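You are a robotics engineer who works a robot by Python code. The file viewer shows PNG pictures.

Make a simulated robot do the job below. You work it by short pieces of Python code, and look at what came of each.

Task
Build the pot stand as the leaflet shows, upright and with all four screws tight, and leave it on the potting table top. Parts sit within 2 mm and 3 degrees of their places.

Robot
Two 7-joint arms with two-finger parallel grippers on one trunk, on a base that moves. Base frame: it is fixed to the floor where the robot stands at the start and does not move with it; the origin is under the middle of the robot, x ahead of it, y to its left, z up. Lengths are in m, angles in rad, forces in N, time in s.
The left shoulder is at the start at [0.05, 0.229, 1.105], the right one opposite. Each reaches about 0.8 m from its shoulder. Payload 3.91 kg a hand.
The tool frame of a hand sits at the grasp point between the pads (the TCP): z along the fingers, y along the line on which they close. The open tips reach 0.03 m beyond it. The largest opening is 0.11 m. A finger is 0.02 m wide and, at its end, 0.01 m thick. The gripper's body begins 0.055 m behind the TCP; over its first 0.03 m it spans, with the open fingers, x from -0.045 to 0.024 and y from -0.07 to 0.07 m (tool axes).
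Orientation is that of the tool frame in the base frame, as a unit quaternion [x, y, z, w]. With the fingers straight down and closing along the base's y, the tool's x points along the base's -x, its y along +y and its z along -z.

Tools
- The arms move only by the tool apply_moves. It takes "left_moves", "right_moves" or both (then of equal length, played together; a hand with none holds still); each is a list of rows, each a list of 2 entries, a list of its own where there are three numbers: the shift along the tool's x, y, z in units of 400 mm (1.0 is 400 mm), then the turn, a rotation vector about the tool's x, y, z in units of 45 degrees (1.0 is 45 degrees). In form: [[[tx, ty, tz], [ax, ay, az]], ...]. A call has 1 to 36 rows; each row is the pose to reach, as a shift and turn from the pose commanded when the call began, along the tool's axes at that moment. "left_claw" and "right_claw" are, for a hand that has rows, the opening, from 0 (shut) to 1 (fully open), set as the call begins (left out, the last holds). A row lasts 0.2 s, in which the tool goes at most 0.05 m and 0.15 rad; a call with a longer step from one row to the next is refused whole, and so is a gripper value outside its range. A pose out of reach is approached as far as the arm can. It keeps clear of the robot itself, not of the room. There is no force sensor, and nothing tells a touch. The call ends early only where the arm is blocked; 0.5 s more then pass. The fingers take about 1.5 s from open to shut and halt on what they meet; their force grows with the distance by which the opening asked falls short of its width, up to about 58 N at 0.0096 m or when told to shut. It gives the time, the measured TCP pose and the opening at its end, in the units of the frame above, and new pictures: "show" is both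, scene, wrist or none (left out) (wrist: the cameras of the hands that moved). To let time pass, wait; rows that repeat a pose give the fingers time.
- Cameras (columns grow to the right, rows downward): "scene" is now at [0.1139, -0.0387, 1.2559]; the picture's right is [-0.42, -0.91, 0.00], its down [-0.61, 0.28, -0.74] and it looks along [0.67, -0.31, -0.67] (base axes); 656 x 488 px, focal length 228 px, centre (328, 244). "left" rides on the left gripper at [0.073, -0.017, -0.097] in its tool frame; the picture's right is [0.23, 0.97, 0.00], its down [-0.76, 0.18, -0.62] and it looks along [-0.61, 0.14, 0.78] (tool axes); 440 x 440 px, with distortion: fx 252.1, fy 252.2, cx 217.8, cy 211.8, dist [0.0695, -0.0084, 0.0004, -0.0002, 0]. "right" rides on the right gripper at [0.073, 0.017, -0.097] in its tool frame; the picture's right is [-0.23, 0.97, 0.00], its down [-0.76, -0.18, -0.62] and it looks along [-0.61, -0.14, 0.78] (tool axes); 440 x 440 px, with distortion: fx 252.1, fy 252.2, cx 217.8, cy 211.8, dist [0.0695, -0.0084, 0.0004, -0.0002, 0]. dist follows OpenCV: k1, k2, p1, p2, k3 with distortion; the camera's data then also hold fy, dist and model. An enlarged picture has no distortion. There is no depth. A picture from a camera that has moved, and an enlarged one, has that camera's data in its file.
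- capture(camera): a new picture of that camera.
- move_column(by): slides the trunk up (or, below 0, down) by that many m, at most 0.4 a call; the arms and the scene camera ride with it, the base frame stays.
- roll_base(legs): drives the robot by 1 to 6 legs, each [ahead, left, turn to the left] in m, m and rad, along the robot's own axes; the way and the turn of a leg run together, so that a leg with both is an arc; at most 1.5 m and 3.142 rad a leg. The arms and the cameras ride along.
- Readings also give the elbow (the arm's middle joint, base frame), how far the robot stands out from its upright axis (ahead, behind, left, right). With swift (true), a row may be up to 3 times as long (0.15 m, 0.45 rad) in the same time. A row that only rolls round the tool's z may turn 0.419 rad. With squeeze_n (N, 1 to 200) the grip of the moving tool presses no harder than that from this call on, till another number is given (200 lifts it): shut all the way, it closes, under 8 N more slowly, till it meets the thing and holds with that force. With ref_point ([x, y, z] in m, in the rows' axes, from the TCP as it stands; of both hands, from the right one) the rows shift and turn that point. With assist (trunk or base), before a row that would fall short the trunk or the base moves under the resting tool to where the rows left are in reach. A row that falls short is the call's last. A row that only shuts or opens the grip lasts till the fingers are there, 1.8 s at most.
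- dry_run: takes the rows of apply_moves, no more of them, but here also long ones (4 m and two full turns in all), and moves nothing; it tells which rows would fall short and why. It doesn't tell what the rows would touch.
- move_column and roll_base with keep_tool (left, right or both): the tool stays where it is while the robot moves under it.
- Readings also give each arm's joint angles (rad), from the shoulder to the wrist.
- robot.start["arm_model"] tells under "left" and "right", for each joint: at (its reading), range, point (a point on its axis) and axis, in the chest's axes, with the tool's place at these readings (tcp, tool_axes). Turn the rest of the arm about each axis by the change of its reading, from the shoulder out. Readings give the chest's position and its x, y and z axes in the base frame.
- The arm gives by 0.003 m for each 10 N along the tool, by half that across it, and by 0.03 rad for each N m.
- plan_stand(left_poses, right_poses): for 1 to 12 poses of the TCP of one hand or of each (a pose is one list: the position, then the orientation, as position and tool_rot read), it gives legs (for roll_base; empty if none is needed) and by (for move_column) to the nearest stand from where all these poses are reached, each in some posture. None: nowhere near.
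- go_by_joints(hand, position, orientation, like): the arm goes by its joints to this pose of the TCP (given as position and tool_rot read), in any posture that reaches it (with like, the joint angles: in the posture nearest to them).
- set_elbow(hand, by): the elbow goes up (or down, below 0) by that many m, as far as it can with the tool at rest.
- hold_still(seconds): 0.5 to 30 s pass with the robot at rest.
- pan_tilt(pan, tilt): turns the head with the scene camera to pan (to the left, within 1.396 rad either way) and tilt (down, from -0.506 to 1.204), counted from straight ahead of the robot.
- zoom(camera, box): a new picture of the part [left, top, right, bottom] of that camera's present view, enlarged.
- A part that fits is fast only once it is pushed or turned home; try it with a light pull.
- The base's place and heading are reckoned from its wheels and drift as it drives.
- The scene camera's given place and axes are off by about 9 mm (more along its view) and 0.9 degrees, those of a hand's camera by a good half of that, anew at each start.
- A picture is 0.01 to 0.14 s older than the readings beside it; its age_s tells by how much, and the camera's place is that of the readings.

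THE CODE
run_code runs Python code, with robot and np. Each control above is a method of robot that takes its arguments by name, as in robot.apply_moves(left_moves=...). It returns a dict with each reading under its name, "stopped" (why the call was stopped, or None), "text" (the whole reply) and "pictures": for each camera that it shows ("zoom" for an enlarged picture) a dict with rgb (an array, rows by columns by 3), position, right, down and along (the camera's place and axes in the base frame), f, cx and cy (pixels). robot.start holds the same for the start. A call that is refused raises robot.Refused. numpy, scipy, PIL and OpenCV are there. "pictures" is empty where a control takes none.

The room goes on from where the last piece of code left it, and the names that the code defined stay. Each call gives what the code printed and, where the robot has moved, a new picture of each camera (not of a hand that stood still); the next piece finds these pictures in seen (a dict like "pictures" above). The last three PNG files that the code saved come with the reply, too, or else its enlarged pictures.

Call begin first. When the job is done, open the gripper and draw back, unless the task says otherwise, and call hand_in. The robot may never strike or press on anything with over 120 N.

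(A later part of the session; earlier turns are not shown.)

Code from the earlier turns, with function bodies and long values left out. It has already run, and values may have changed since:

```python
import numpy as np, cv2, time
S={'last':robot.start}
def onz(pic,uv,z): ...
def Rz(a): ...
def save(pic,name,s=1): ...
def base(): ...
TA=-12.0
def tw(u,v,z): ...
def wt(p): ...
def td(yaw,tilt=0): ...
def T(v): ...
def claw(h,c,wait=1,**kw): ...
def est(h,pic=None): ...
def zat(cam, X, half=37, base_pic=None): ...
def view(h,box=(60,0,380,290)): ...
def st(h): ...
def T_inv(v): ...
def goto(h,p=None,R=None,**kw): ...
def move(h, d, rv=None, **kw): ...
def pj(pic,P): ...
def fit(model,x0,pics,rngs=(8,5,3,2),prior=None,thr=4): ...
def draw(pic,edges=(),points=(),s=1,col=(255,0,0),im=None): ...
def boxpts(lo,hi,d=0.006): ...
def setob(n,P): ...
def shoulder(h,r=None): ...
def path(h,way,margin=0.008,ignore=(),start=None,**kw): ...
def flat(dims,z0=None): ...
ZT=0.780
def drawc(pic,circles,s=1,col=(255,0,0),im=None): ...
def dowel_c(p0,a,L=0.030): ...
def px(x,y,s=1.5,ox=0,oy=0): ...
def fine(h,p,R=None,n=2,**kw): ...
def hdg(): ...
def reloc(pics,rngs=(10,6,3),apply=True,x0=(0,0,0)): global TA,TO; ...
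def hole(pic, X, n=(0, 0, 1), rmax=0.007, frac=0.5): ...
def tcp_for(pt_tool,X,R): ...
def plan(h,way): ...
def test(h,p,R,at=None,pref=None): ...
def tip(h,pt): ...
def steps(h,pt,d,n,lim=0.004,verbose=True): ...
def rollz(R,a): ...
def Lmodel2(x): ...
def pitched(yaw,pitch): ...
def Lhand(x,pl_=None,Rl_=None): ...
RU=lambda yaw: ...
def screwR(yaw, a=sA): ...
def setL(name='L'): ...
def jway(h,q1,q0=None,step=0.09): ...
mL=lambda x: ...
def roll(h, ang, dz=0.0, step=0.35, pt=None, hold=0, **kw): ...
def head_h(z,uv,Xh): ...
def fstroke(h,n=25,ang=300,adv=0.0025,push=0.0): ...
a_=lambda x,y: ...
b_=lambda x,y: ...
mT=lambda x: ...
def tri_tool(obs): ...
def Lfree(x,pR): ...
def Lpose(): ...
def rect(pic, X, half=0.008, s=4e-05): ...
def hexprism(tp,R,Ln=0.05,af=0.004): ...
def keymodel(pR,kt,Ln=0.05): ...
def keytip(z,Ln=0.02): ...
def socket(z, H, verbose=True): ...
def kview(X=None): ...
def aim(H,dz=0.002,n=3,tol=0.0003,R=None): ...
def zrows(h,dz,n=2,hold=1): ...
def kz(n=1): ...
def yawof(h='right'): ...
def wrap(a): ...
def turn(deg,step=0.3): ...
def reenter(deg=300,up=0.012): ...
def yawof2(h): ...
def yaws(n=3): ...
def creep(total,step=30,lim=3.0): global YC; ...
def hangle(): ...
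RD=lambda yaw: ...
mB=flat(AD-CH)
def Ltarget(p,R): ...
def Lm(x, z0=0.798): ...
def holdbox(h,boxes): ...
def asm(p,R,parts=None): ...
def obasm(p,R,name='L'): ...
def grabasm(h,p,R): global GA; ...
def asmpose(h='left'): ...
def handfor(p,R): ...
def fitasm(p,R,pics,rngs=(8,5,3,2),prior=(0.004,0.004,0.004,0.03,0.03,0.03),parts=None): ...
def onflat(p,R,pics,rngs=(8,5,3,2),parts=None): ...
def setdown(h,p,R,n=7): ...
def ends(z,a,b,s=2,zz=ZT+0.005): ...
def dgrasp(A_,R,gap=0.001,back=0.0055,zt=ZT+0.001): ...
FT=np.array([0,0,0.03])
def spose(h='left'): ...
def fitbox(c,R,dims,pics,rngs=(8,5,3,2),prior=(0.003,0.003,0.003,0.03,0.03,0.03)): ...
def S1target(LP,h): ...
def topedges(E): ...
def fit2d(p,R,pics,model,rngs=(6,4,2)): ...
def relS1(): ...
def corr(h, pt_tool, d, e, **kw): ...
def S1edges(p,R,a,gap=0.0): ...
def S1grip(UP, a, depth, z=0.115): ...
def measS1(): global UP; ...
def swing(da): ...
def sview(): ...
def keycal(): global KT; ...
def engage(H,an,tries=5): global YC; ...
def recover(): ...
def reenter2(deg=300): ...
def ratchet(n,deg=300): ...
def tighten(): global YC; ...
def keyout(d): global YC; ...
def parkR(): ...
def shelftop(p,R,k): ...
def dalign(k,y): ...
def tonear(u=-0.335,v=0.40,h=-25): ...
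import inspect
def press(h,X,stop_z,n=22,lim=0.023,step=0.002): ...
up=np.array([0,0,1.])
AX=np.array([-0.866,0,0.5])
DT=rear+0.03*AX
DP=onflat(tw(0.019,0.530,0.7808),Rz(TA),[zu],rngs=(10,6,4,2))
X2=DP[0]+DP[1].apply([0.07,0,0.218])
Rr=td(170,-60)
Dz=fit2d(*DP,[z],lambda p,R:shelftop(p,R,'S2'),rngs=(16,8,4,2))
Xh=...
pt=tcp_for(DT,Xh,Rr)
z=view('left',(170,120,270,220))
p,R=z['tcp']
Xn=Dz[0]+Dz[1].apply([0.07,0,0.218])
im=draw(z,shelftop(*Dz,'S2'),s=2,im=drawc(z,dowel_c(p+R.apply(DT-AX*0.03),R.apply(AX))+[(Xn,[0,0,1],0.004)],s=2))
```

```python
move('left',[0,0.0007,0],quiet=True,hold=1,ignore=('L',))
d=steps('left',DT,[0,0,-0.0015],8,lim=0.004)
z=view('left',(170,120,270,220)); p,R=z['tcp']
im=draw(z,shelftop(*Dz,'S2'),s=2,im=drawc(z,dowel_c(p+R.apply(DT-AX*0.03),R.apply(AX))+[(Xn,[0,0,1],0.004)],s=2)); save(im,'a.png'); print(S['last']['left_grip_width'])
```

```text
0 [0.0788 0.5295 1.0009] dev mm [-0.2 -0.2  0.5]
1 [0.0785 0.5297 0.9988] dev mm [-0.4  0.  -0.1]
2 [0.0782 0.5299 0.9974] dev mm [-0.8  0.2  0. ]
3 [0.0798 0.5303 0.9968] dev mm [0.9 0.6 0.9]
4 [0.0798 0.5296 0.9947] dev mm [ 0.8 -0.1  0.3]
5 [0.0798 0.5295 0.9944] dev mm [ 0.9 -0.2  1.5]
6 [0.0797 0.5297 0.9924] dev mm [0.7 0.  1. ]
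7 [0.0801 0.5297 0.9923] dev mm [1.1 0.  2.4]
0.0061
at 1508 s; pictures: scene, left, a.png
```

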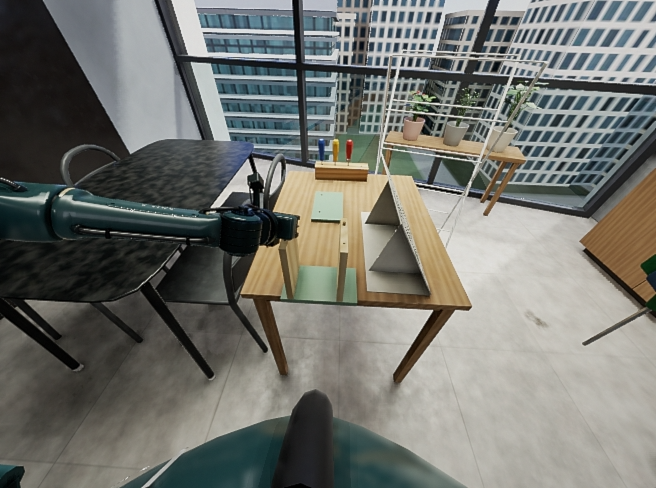

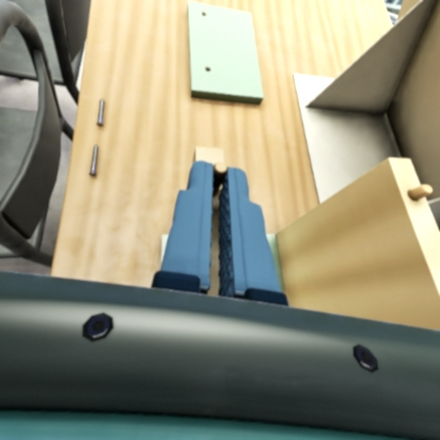

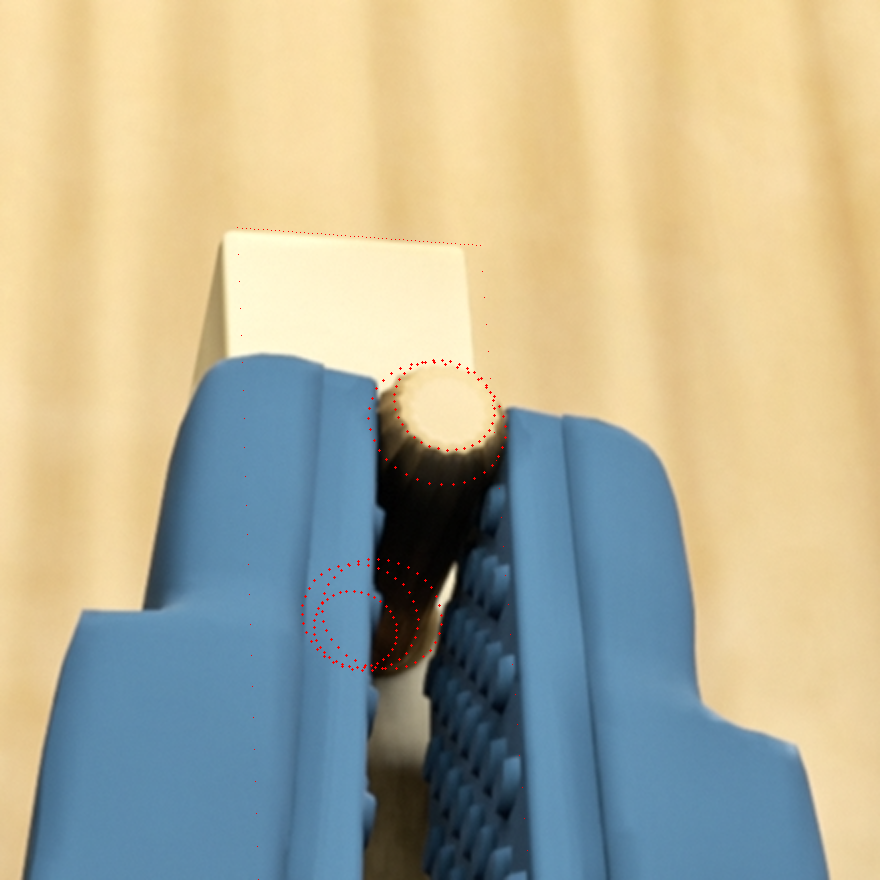

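```python
move('left',[0,0,0.0015],quiet=True,hold=1,margin=-1)
claw('left',0.2,wait=2)
move('left',[-0.03,0.005,0.03],vmax=0.015,quiet=True,hold=1,margin=-1)
move('left',[-0.02,0.0,0.03],vmax=0.03,quiet=True,hold=1,margin=-1)
z=view('left',(140,60,300,220))
Dz=fit2d(*Dz,[z],lambda p,R:shelftop(p,R,'S2'),rngs=(12,6,3)); Xn=Dz[0]+Dz[1].apply([0.07,0,0.218]); print(wt(Xn))
save(drawc(z,dowel_c(Xn-[0,0,0.007],up)[2:]+[(Xn,up,0.004)],s=2),'a.png')
```

```text
n 42 med px 0.14
fit2d [-2.  -0.5] 0.6
[0.076  0.5296 0.9992]
at 1511 s; pictures: scene, left, a.png
```

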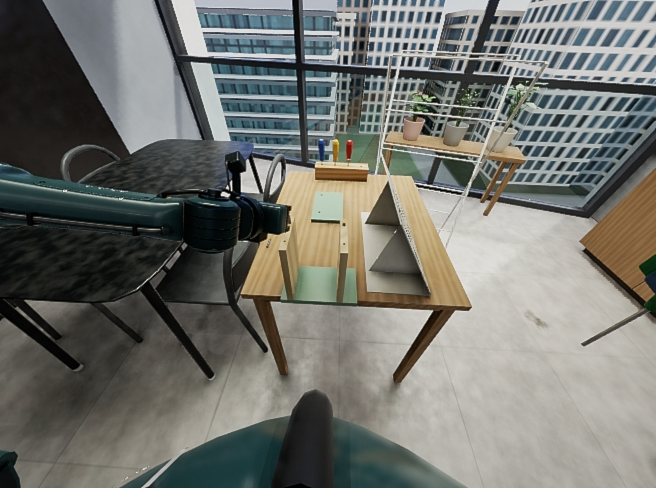

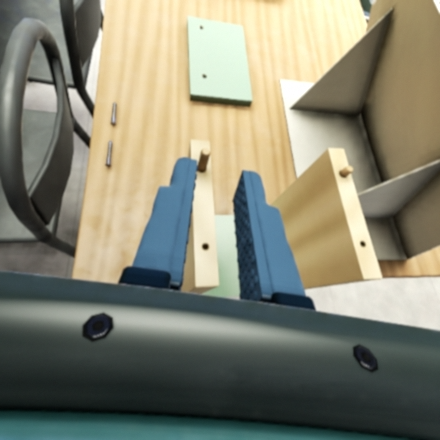

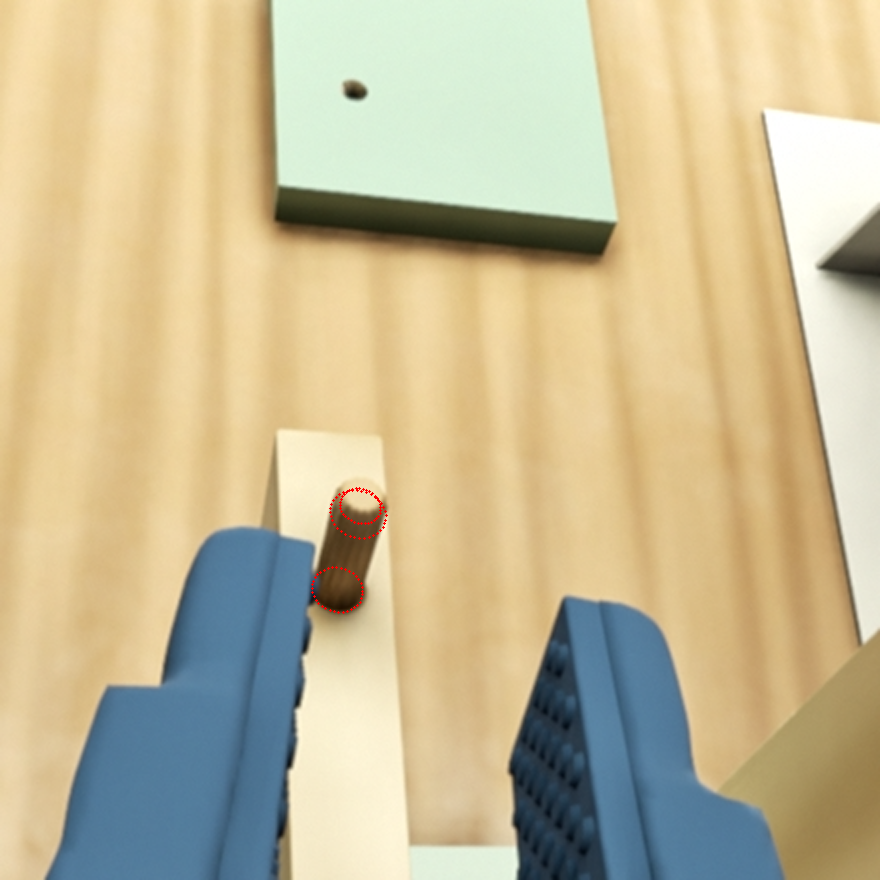

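```python
path('left',[(tw(-0.06,0.60,1.14),td(175,-40)),(tw(-0.07,0.78,1.14),td(200,0))],vmax=0.04,claw=0.0,squeeze_n=200)
ims=tonear(-0.345,0.40,-25); save(ims[0],'a.png')
zu=zat('scene',tw(0.06,0.46,0.9),90)
DP=onflat(tw(0.0088,0.530,0.7808),Rz(TA),[zu],rngs=(12,6,4,2)); print(wt(DP[0]),T_inv(DP[1].apply([1,0,0])))
save(draw(zu,asm(*DP)),'b.png'); obasm(*DP); print(wt(base()[0])); st('left')
```

```text
left uvz [-0.0696  0.7811  1.1406] z [-0.002  0.001 -1.   ] y [ 0.343 -0.939 -0.001] w 0.0 q [ 2.1   1.13 -1.86  1.7   1.82 -1.73 -2.24] elb [-0.33  0.92  1.28]
base [-0.4054  0.405   0.    ] 0.12 None
base [-0.4084  0.4008  0.    ] -24.46 None
base [-0.3433  0.3986  0.    ] -24.41 None
n 160 med px 0.41
table shift [-0.0064  0.0021  0.0057]
n 320 med px 0.18
fit [ 7.1 -0.1  0.3] [-0.   -0.    0.38]
[0.0159 0.5299 0.7811] [1.     0.0067 0.    ]
[-0.3343  0.3984  0.    ]
left uvz [0.2231 0.5441 1.141 ] z [-0.007  0.001 -1.   ] y [-0.084 -0.996 -0.   ] w 0.0 q [ 2.1   1.12 -1.86  1.69  1.82 -1.73 -2.24] elb [0.05 0.78 1.28]
at 1520 s; pictures: scene, right, left, a.png, b.png
```

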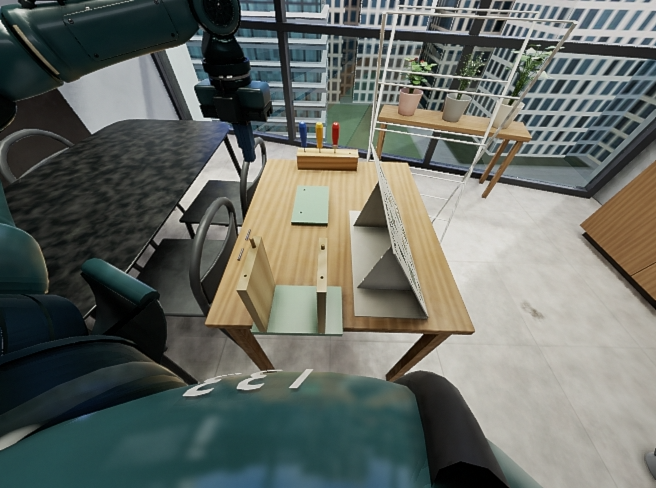

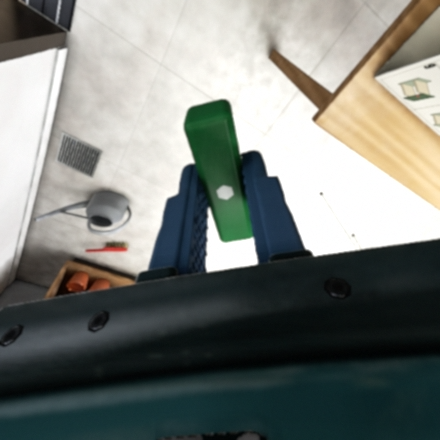

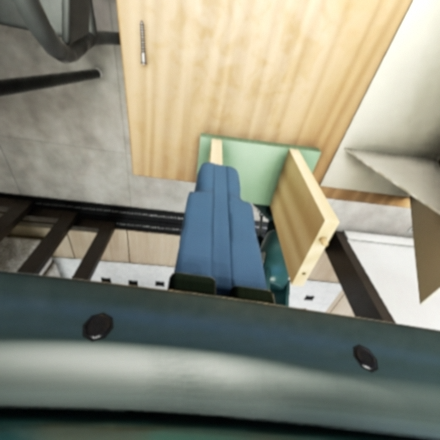

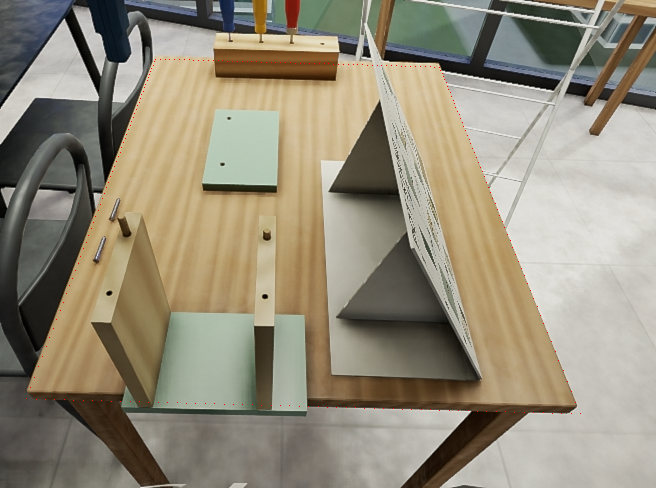

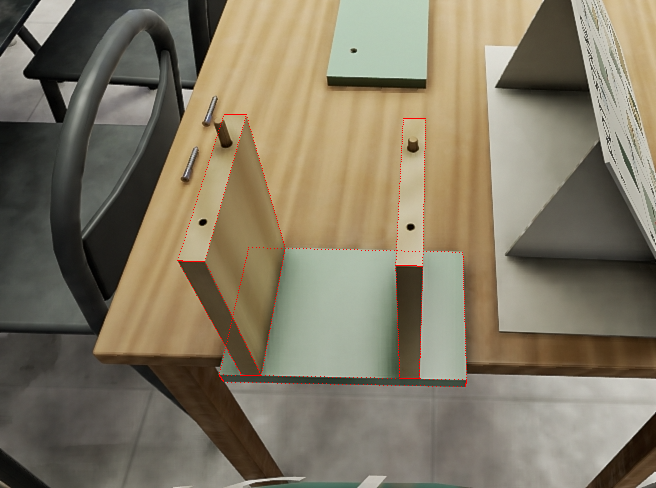

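```python
ims=reloc([zat('scene',tw(0.25,0.3,ZT),120)],rngs=(4,3,3),x0=(0.008,0,0.003)); save(ims[0],'c.png'); obasm(*DP); print(wt(DP[0]))
Xd2=DP[0]+DP[1].apply([0.07,0,0.218]); R=td(180,0)
goto('left',tcp_for(FT,Xd2+[0,0,0.065],R),R,vmax=0.035,ignore=('L',))
fine('left',tcp_for(FT,Xd2+[0,0,0.032],R),R,vmax=0.015,ignore=('L',))
z=view('left',(140,100,300,260))
save(drawc(z,dowel_c(Xd2-[0,0,0.006],up)[2:]+[(Xd2,up,0.004)],s=2),'a.png')
z2=zat('scene',Xd2+[0,0,0.02],30); save(drawc(z2,dowel_c(Xd2-[0,0,0.006],up)[2:]+[(Xd2,up,0.004)]),'b.png')
```

```text
n 176 med px 0.65
table shift [ 0.0094 -0.0002  0.0005]
[0.0068 0.5301 0.7811]
left uvz [0.0758 0.5289 1.0944] z [ 0.004  0.004 -1.   ] y [-0.005 -1.    -0.004] w 0.0 q [ 2.07  1.31 -1.82  2.28  1.82 -1.67 -1.75] elb [0.01 0.82 1.25]
left uvz [0.076  0.5309 1.0613] z [-0.     0.003 -1.   ] y [-0.004 -1.    -0.002] w 0.0 q [ 2.04  1.32 -1.91  2.3   1.74 -1.59 -1.76] elb [0.   0.82 1.24]
at 1523 s; pictures: scene, left, c.png, a.png, b.png
```

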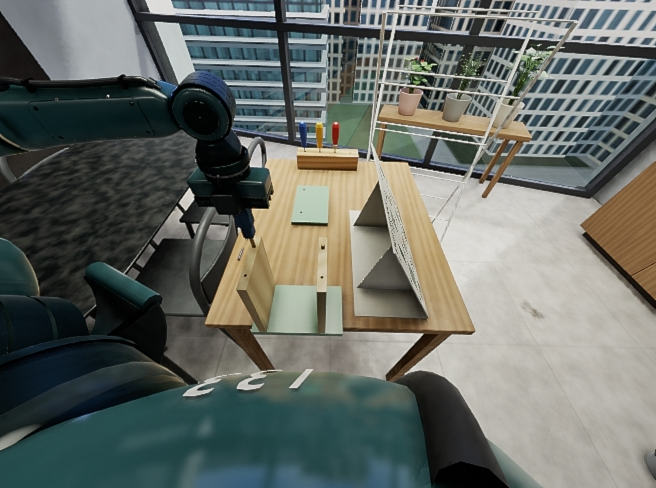

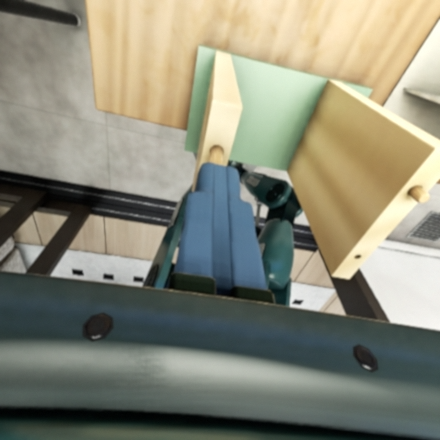

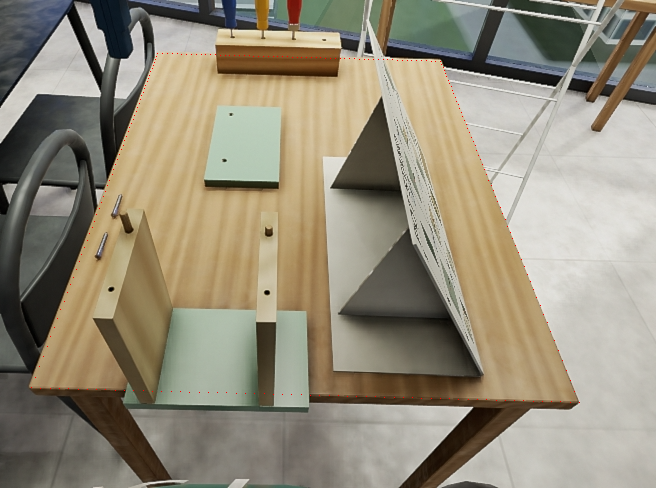

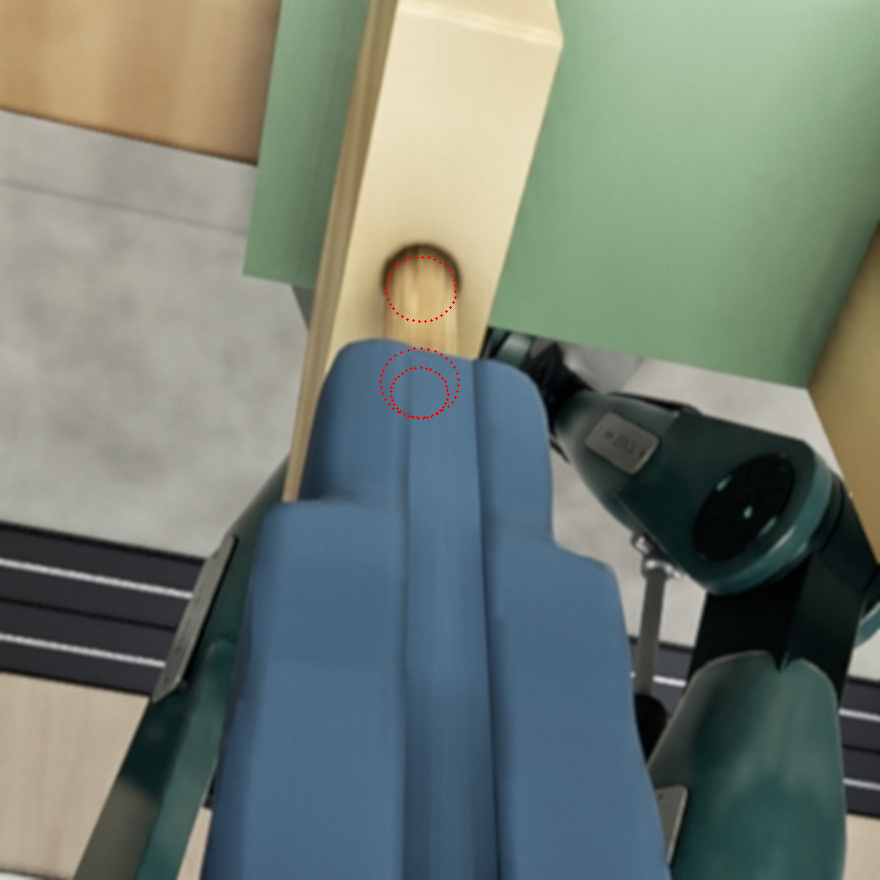

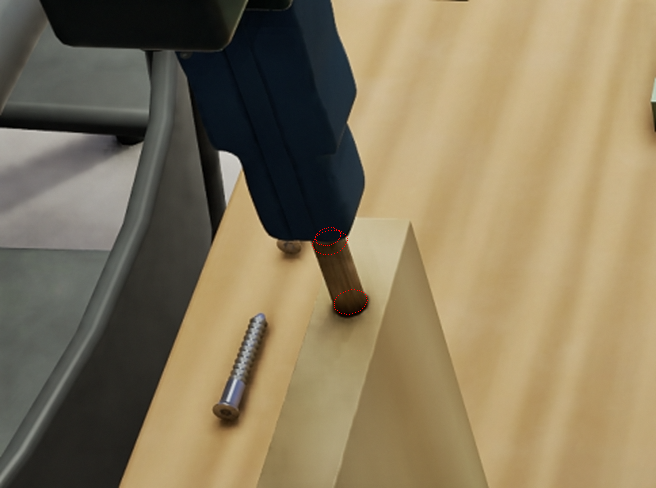

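```python
def pressz(h,z0,lim,n=30,stop=None,step=0.002):
    t0=tip(h,FT)
    for i in range(n):
        move(h,[0,0,-step],quiet=True,hold=1,check=False,margin=-1); t=tip(h,FT); give=t[2]-t0[2]+step*(i+1)
        print(i,wt(t),'above %.1f give %.1f'%((t[2]-z0)*1e3,give*1e3))
        if give>lim or (stop is not None and t[2]-z0<stop) or np.abs(T_inv(t-t0)[:2]).max()>0.005: break
    return give
g=pressz('left',Xd2[2],0.020,stop=0.0078)
move('left',[0,0,0.04],vmax=0.015,quiet=True,hold=1,margin=-1)
move('left',[0.03,0,0.02],vmax=0.02,quiet=True,hold=1,margin=-1)
z2=zat('scene',Xd2+[0,0,0.01],14)
Dq=fit2d(*DP,[z2,zat('scene',Xd2,60)],lambda p,R:shelftop(p,R,'S2'),rngs=(10,6,3))
Xq=Dq[0]+Dq[1].apply([0.07,0,0.218]); print(wt(Xq))
ims=[]
for hh in (0.009,0.010,0.011,0.012):
    im=drawc(z2,[(Xq+[0,0,hh],up,0.0029),(Xq,up,0.0047)],s=3)
    c=(pj(z2,Xq+[0,0,0.005])[0]*3).astype(int)
    ims.append(im[c[1]-220:c[1]+220,c[0]-150:c[0]+150])
save(np.concatenate(ims,1),'a.png')
```

```text
0 [0.0769 0.5301 1.0292] above 30.0 give -0.0
1 [0.0765 0.5295 1.027 ] above 27.9 give -0.2
2 [0.0755 0.5301 1.0251] above 26.0 give -0.0
3 [0.076  0.5314 1.0232] above 24.0 give -0.0
4 [0.0764 0.5309 1.0224] above 23.2 give 1.2
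5 [0.077  0.5299 1.0214] above 22.2 give 2.2
6 [0.0777 0.5296 1.022 ] above 22.8 give 4.8
7 [0.0777 0.5298 1.0204] above 21.3 give 5.3
8 [0.0778 0.5294 1.0191] above 19.9 give 5.9
9 [0.078  0.5293 1.0183] above 19.1 give 7.1
10 [0.078  0.5292 1.0177] above 18.5 give 8.5
11 [0.0779 0.5293 1.016 ] above 16.8 give 8.8
12 [0.0777 0.5294 1.0144] above 15.3 give 9.2
13 [0.0784 0.5295 1.0141] above 15.0 give 10.9
14 [0.0778 0.5294 1.0132] above 14.1 give 12.1
15 [0.0774 0.5304 1.0125] above 13.4 give 13.3
16 [0.0773 0.5313 1.011 ] above 11.8 give 13.8
17 [0.0768 0.5294 1.0102] above 11.1 give 15.1
18 [0.0774 0.5283 1.0086] above 9.5 give 15.5
19 [0.0772 0.5275 1.0081] above 8.9 give 16.9
20 [0.0774 0.5278 1.0065] above 7.4 give 17.3
n 172 med px 0.44
fit2d [-2.   0.6] 0.33
[0.0748 0.5315 0.9991]
at 1536 s; pictures: scene, left, a.png
```

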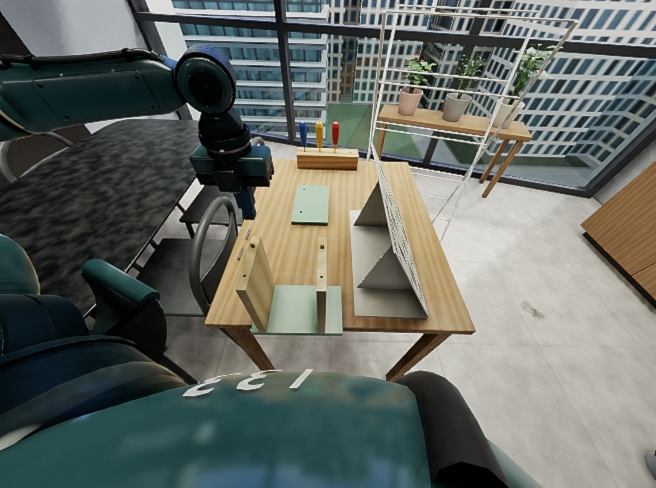

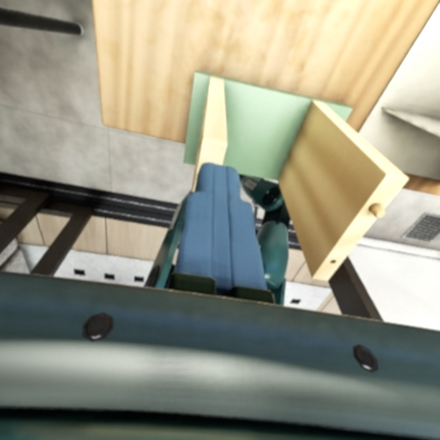

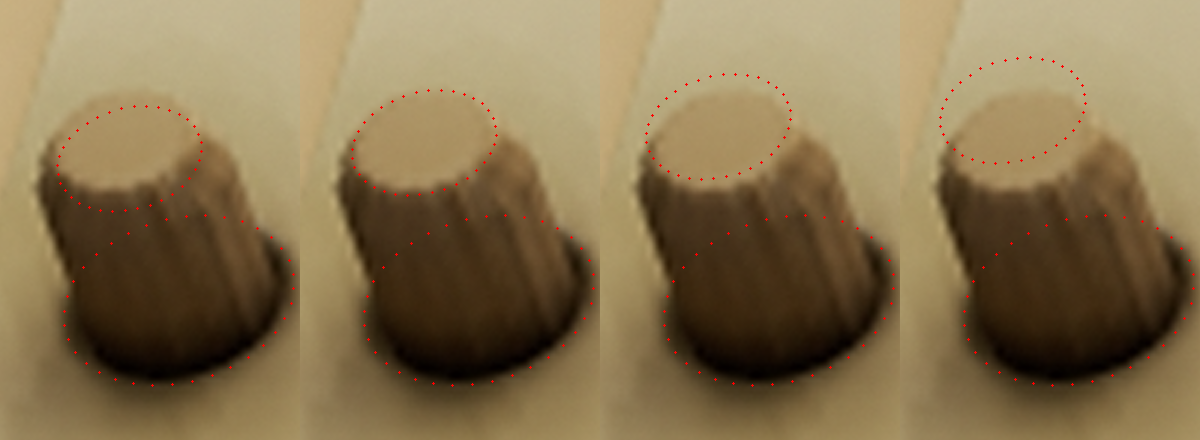

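```python
zb=zat('scene',tw(0.47,0.444,ZT),50)
xb=fit(mB,[0.47,0.444,0],[zb],rngs=(14,8,4,2)); print(xb); save(draw(zb,mB(xb)),'a.png')
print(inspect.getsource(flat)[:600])
print(wt(shoulder('left')) if True else '', S['last']['chest position'])
for u_,tl in ((0.39,0),(0.39,15),(0.39,25),(0.44,25),(0.48,30)):
    R=td(-10,tl); p=tcp_for(FT,tw(u_,0.444,0.80),R)
    print(u_,tl,test('left',p,R,pref=S['last']['left_joint angles']))
```

```text
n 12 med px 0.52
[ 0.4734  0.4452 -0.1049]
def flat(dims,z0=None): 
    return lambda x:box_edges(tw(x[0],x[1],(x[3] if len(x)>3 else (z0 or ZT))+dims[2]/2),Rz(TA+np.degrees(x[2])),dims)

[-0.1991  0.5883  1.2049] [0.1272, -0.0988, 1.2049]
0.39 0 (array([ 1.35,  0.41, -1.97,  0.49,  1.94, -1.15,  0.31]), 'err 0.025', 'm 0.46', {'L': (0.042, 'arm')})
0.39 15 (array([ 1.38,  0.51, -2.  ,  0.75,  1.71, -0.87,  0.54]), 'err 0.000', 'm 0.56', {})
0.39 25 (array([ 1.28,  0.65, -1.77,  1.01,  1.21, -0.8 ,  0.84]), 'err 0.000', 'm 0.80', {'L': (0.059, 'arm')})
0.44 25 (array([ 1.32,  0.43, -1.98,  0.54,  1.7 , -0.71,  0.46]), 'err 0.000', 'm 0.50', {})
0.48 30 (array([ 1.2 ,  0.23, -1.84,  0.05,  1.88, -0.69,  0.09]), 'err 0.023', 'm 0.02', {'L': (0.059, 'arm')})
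at 1536 s; pictures: a.png
```

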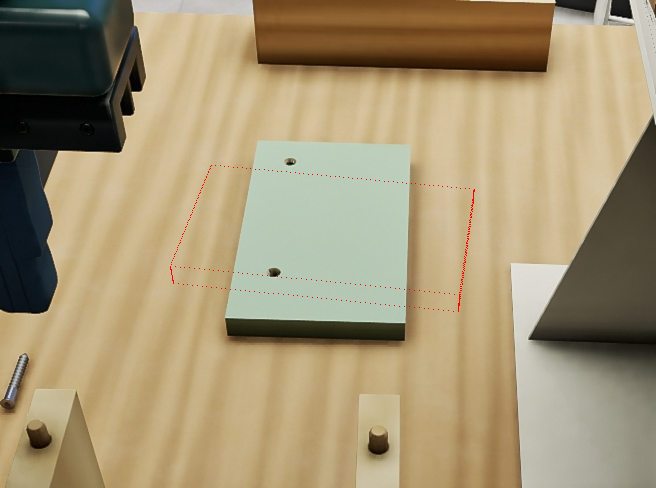

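```python
xb=fit(mB,[0.47,0.444,-np.pi/2],[zb],rngs=(14,8,4,2)); print(xb); save(draw(zb,mB(xb)),'a.png')
R=td(0,18)
TIPC=np.array([0.01,0,0.03]) if R.apply([1,0,0])[2]<0 else np.array([-0.01,0,0.03]); print(TIPC)
pB=tcp_for(TIPC,tw(xb[0]-0.075,xb[1],ZT+0.018),R)
way=[(tw(0.22,0.50,1.10),td(230,0)),(tw(0.28,0.48,1.06),td(300,5)),(pB+T([-0.02,0,0.10]),R),(pB+[0,0,0.008],R)]
plan('left',way)
```

```text
n 122 med px 0.43
[ 0.4747  0.4473 -1.5725]
[0.01 0.   0.03]
  end q [ 1.4   0.46 -2.08  0.67  1.72 -0.85  0.72] min margin 0.39 elb [0.11 0.58 1.15]
every row is in reach {'L': (0.054, 'finger')}
at 1536 s; pictures: scene, a.png
```

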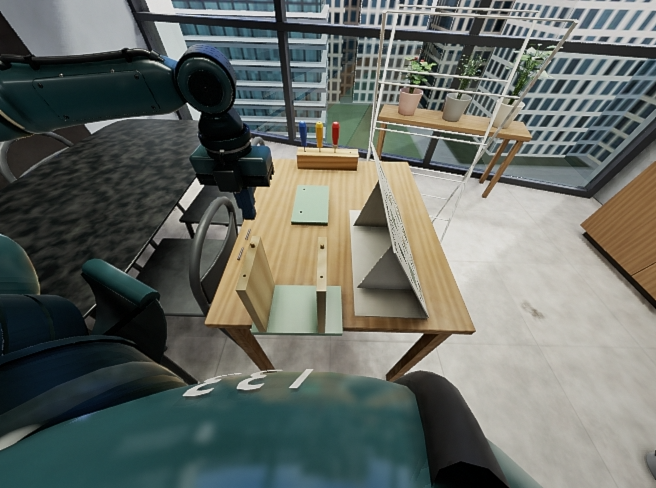

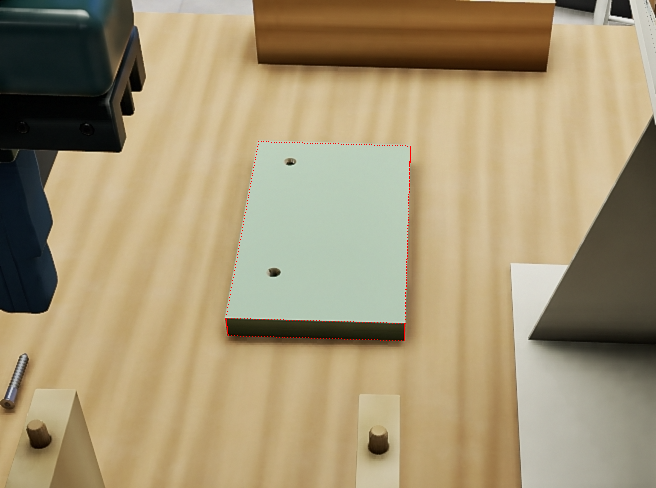

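```python
path('left',way,vmax=0.04,claw=0.75,hold=1)
fine('left',pB+[0,0,0.004],R)
d=steps('left',TIPC,[0,0,-0.002],7,lim=0.0045)
t0=tip('left',TIPC)
move('left',[-0.03,0,0],vmax=0.008,quiet=True,hold=1,margin=-1); print(T_inv(tip('left',TIPC)-t0)*1e3)
z=view('left',(40,0,400,360))
xb2=fit(mB,[xb[0]-0.015,xb[1],xb[2]],[z],rngs=(25,14,8,4)); print(xb2); save(draw(z,mB(xb2),s=2),'a.png')
```

```text
left uvz [0.4012 0.4479 0.8357] z [ 0.304 -0.001 -0.953] y [-0.005  1.    -0.002] w 0.0827 q [ 1.39  0.45 -2.05  0.65  1.71 -0.86  0.7 ] elb [0.11 0.58 1.14]
left uvz [0.3995 0.4472 0.8326] z [ 0.303 -0.002 -0.953] y [-0.005  1.    -0.003] w 0.0827 q [ 1.38  0.45 -2.05  0.65  1.71 -0.86  0.71] elb [0.1  0.58 1.14]
0 [0.3997 0.447  0.8003] dev mm [0.3 0.2 1.6]
1 [0.3998 0.4471 0.798 ] dev mm [0.3 0.3 1.4]
2 [0.3994 0.4474 0.7979] dev mm [-0.1  0.6  3.2]
3 [0.3992 0.4473 0.7976] dev mm [-0.3  0.5  4.9]
[-26.9695  -0.2603   0.1834]
n 105 med px 0.39
[ 0.4604  0.4471 -1.5628]
at 1548 s; pictures: scene, left, a.png
```

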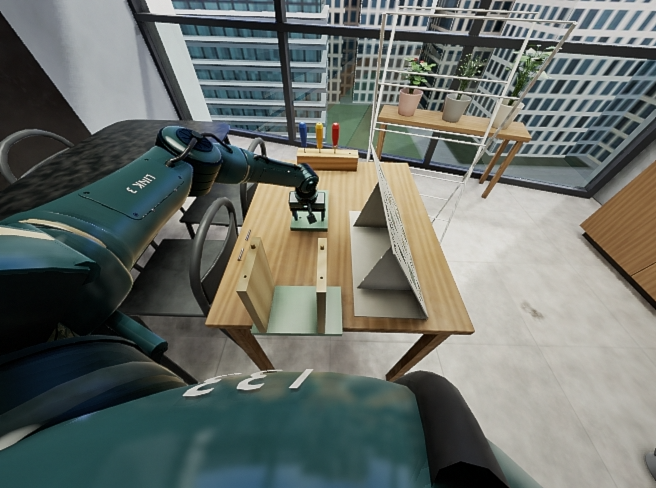

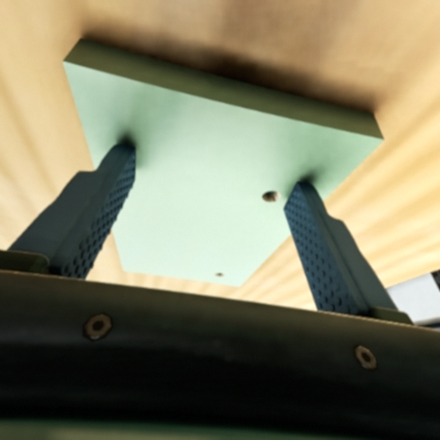

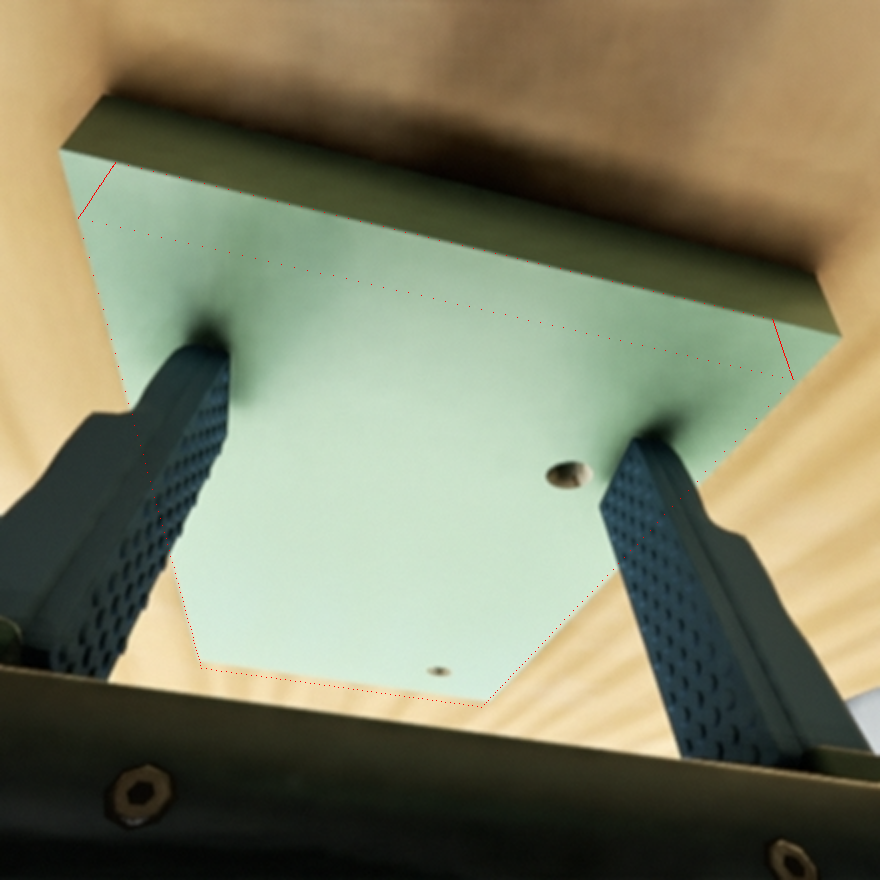

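```python
p0,R0=est('left')
way=[(p0+T([-0.04,0.105,0]),R0)]
plan('left',way)
path('left',way,vmax=0.012,hold=1,margin=0.005)
print(wt(tip('left',TIPC)))
move('left',[0,0,0.05],vmax=0.02,quiet=True,hold=1)
z=view('left',(20,0,420,400)); zb=zat('scene',tw(0.40,0.53,ZT),60)
xb=fit(mB,[0.408,0.552,-np.pi/2],[z,zb],rngs=(12,8,4,2)); print(xb); save(draw(z,mB(xb),s=2),'a.png'); save(draw(zb,mB(xb)),'b.png')
```

```text
end q [ 1.55  0.87 -2.25  1.28  1.44 -0.71  1.02] min margin 0.32 elb [0.09 0.7  1.19]
every row is in reach {}
left uvz [0.3304 0.5503 0.8297] z [ 0.311  0.    -0.95 ] y [-0.001  1.    -0.   ] w 0.0821 q [ 1.52  0.89 -2.18  1.29  1.41 -0.75  1.01] elb [0.08 0.71 1.18]
[0.3304 0.5503 0.7979]
n 230 med px 0.27
[ 0.4079  0.5494 -1.5763]
at 1551 s; pictures: scene, left, a.png, b.png
```

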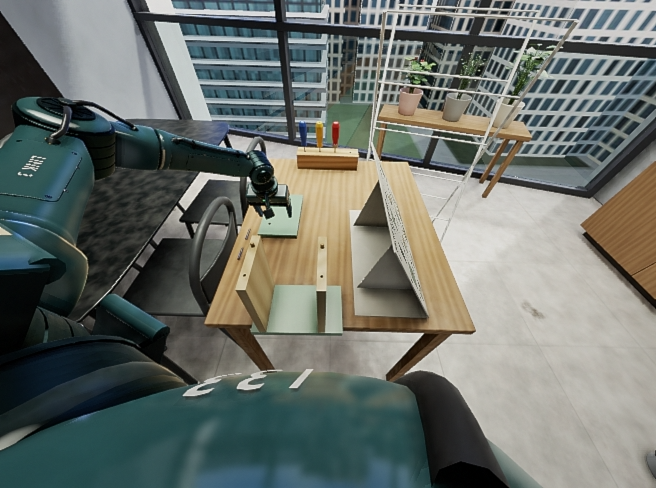

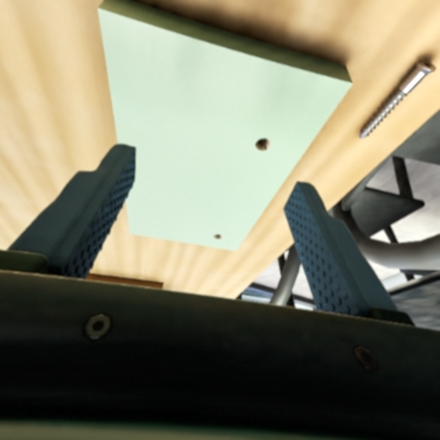

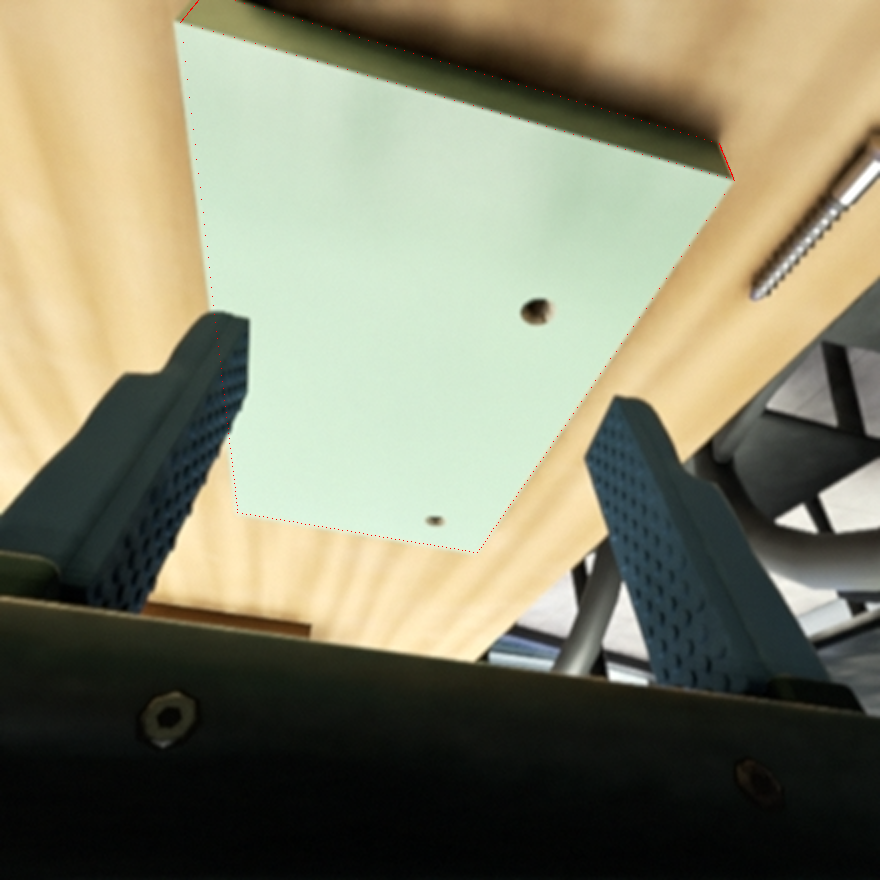

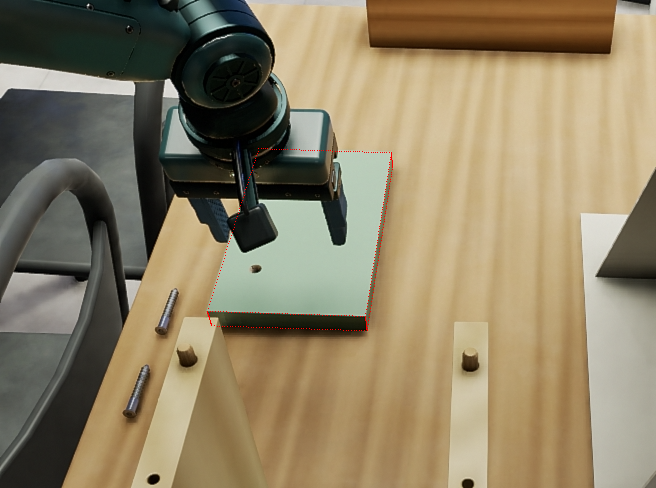

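```python
setob('B',boxpts([xb[0]-0.11,xb[1]-0.065,ZT],[xb[0]+0.11,xb[1]+0.065,ZT+0.018]))
G=DP[0]+DP[1].apply([0.035,-0.14,0.218-0.018]); R=td(0,0)
way=[(tw(0.30,0.53,1.08),td(0,10)),(tw(0.15,0.43,1.10),R),(G+[0,0,0.075],R)]
plan('left',way)
path('left',way,vmax=0.04,claw=0.4,hold=1)
z=view('left',(20,0,420,400)); zu=zat('scene',tw(0.06,0.46,0.9),90)
DP=onflat(*DP,[z,zu],rngs=(8,5,3,2)); print(wt(DP[0]),T_inv(DP[1].apply([1,0,0]))); obasm(*DP)
save(draw(z,asm(*DP),s=2),'a.png')
```

```text
end q [ 2.05  0.76 -1.95  2.19  1.84 -1.35  1.76] min margin 0.32 elb [0.08 0.68 1.31]
every row is in reach {'L': (0.044, 'finger')}
clear {'L': (0.044, 'finger')}
left uvz [0.0418 0.3902 1.0545] z [ 0.001  0.005 -1.   ] y [0.002 1.    0.005] w 0.0446 q [ 2.03  0.76 -1.94  2.19  1.82 -1.35  1.77] elb [0.08 0.68 1.31]
n 520 med px 0.33
fit [-0.8  0.6 -0.9] [-0.   -0.    0.52]
[0.006  0.5307 0.7802] [0.9999 0.0152 0.    ]
at 1554 s; pictures: scene, left, a.png
```

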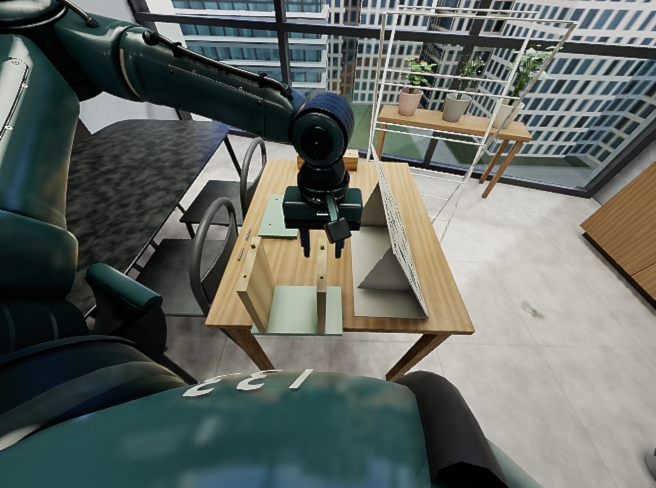

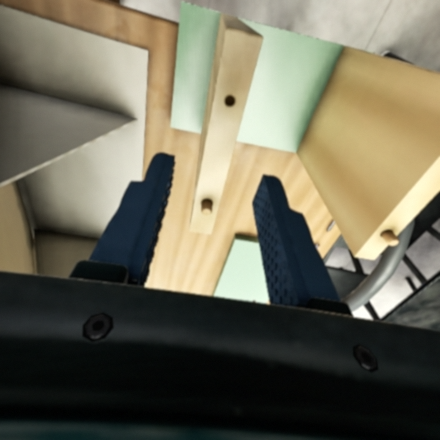

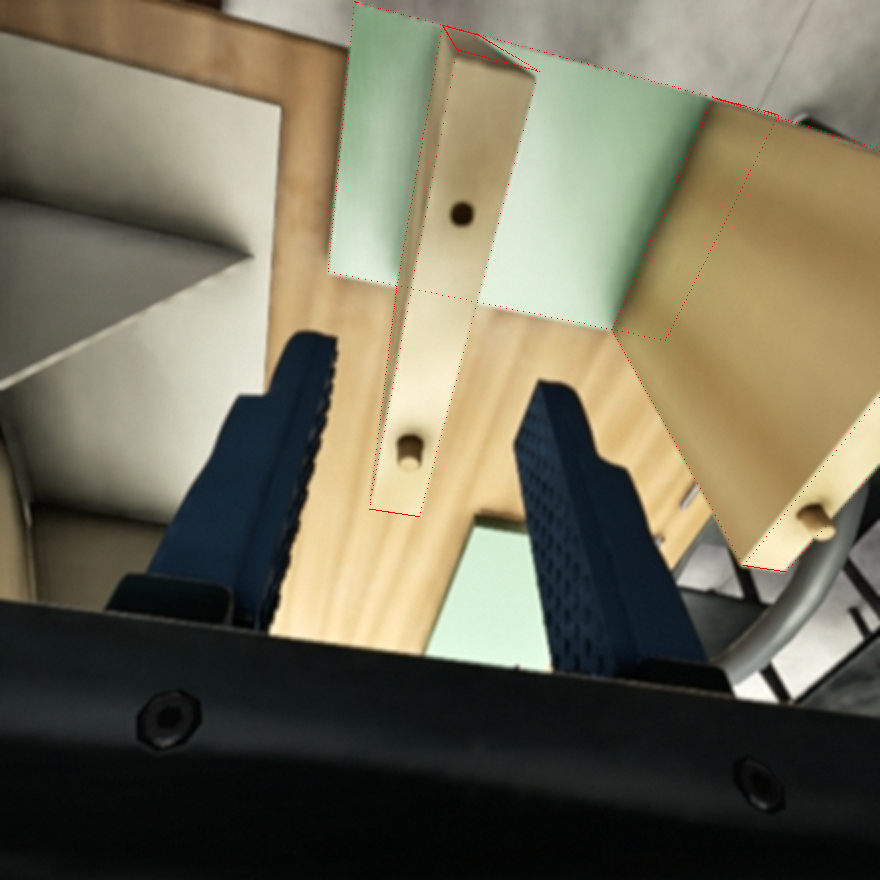

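```python
print('leaflet edge',wt(onz(z,px(281,103,2),ZT+0.002)),wt(onz(z,px(268,390,2),ZT+0.002)))
yw=np.degrees(np.arctan2(*T_inv(DP[1].apply([1,0,0]))[1::-1])); R=td(yw,0)
G=DP[0]+DP[1].apply([0.035,-0.14,0.218-0.022])
goto('left',G+[0,0,0.03],R,vmax=0.02,ignore=('L',),quiet=True)
fine('left',G,R,vmax=0.015,ignore=('L',))
r=claw('left',0,squeeze_n=200); print('w',r['left_grip_width'])
grabasm('left',*DP)
move('left',[0,0,0.022],vmax=0.008,quiet=True,hold=1); print('w',S['last']['left_grip_width'])
pa,Ra=asmpose(); print(wt(pa),np.degrees(T_inv((Ra*DP[1].inv()).as_rotvec())).round(2))
zu=zat('scene',tw(0.06,0.46,0.9),90); z=view('left',(20,0,420,400))
pa,Ra=fitasm(pa,Ra,[zu,z]); grabasm('left',pa,Ra); print(wt(pa),np.degrees(T_inv((Ra*DP[1].inv()).as_rotvec())).round(2))
save(draw(zu,asm(pa,Ra)),'a.png')
PF=(tw(0.193,0.425,0.7805),Rz(TA-90))
def hf(yaw,u,v,dz):
    Rt=Rz(TA+yaw); pt=tw(u,v,0.7805+dz)-Rt.apply([0.035,-0.14,0]); return handfor(pt,Rt)
way=[hf(0,0.053,0.425,0.022),hf(-45,0.053,0.425,0.022),hf(-90,0.053,0.42,0.022),hf(-90,0.053,0.39,0.018)]
plan('left',way)
```

```text
leaflet edge [0.03   0.3059 0.782 ] [0.211  0.3075 0.782 ]
left uvz [0.0428 0.3917 0.9758] z [ 0.001  0.004 -1.   ] y [-0.015  1.     0.004] w 0.0446 q [ 1.9   0.73 -2.09  2.19  1.61 -1.2   1.84] elb [0.1  0.67 1.28]
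w 0.0176
w 0.018
[0.0065 0.5291 0.8041] [-0.09  0.37 -0.16]
n 507 med px 0.35
fit [-0.3  0.2 -0.9] [-0.03 -0.18  0.06]
[0.0062 0.5293 0.8031] [-0.13  0.19 -0.1 ]
  end q [ 1.9   0.75 -2.02  2.16  1.65 -1.26  0.21] min margin 0.27 elb [0.09 0.67 1.28]
every row is in reach {'leaflet': (0.026, 'held')}
at 1559 s; pictures: scene, left, a.png
```

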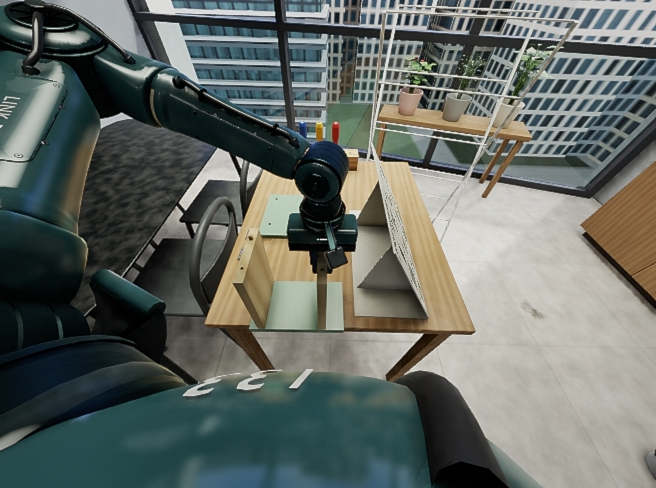

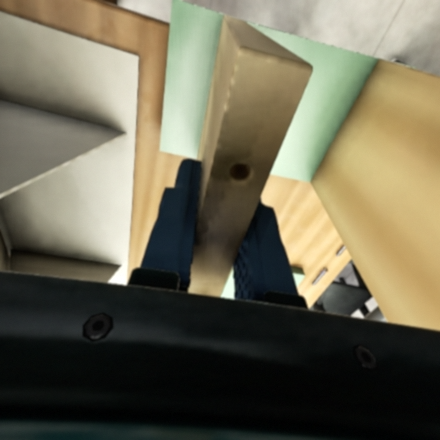

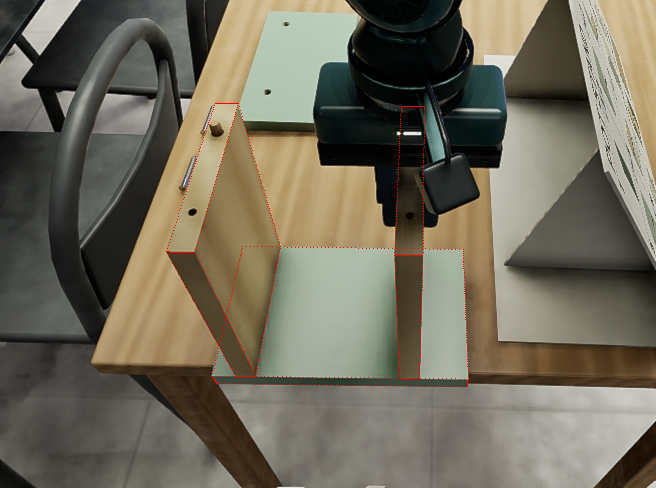

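```python
way[-1]=hf(-90,0.053,0.393,0.018)
path('left',way,vmax=0.015,wmax=0.08,hold=1)
PF=(tw(0.193,0.428,0.7805),Rz(TA-90))
dev=setdown('left',*PF)
pa,Ra=asmpose(); print(wt(pa))
```

```text
clear {'leaflet': (0.029, 'held')}
left uvz [0.0514 0.393  0.993 ] z [ 0.006  0.006 -1.   ] y [1.    0.003 0.006] w 0.0179 q [ 1.89  0.76 -2.02  2.18  1.64 -1.27  0.22] elb [0.09 0.68 1.27]
left uvz [0.0526 0.3929 0.9831] z [ 0.003  0.003 -1.   ] y [ 1.    -0.002  0.003] w 0.0179 q [ 1.86  0.76 -2.03  2.17  1.6  -1.25  0.22] elb [0.09 0.67 1.27]
0 [0.0525 0.3934 0.9801] dev mm [-0.2  0.8 -0.8]
1 [0.0525 0.3937 0.9783] dev mm [-0.2  1.1 -0.6]
2 [0.0524 0.3935 0.9764] dev mm [-0.3  0.8 -0.5]
3 [0.0525 0.3934 0.9765] dev mm [-0.2  0.7  1.6]
4 [0.052  0.3934 0.9765] dev mm [-0.7  0.8  3.6]
[0.1924 0.4286 0.7803]
at 1570 s; pictures: scene, left
```

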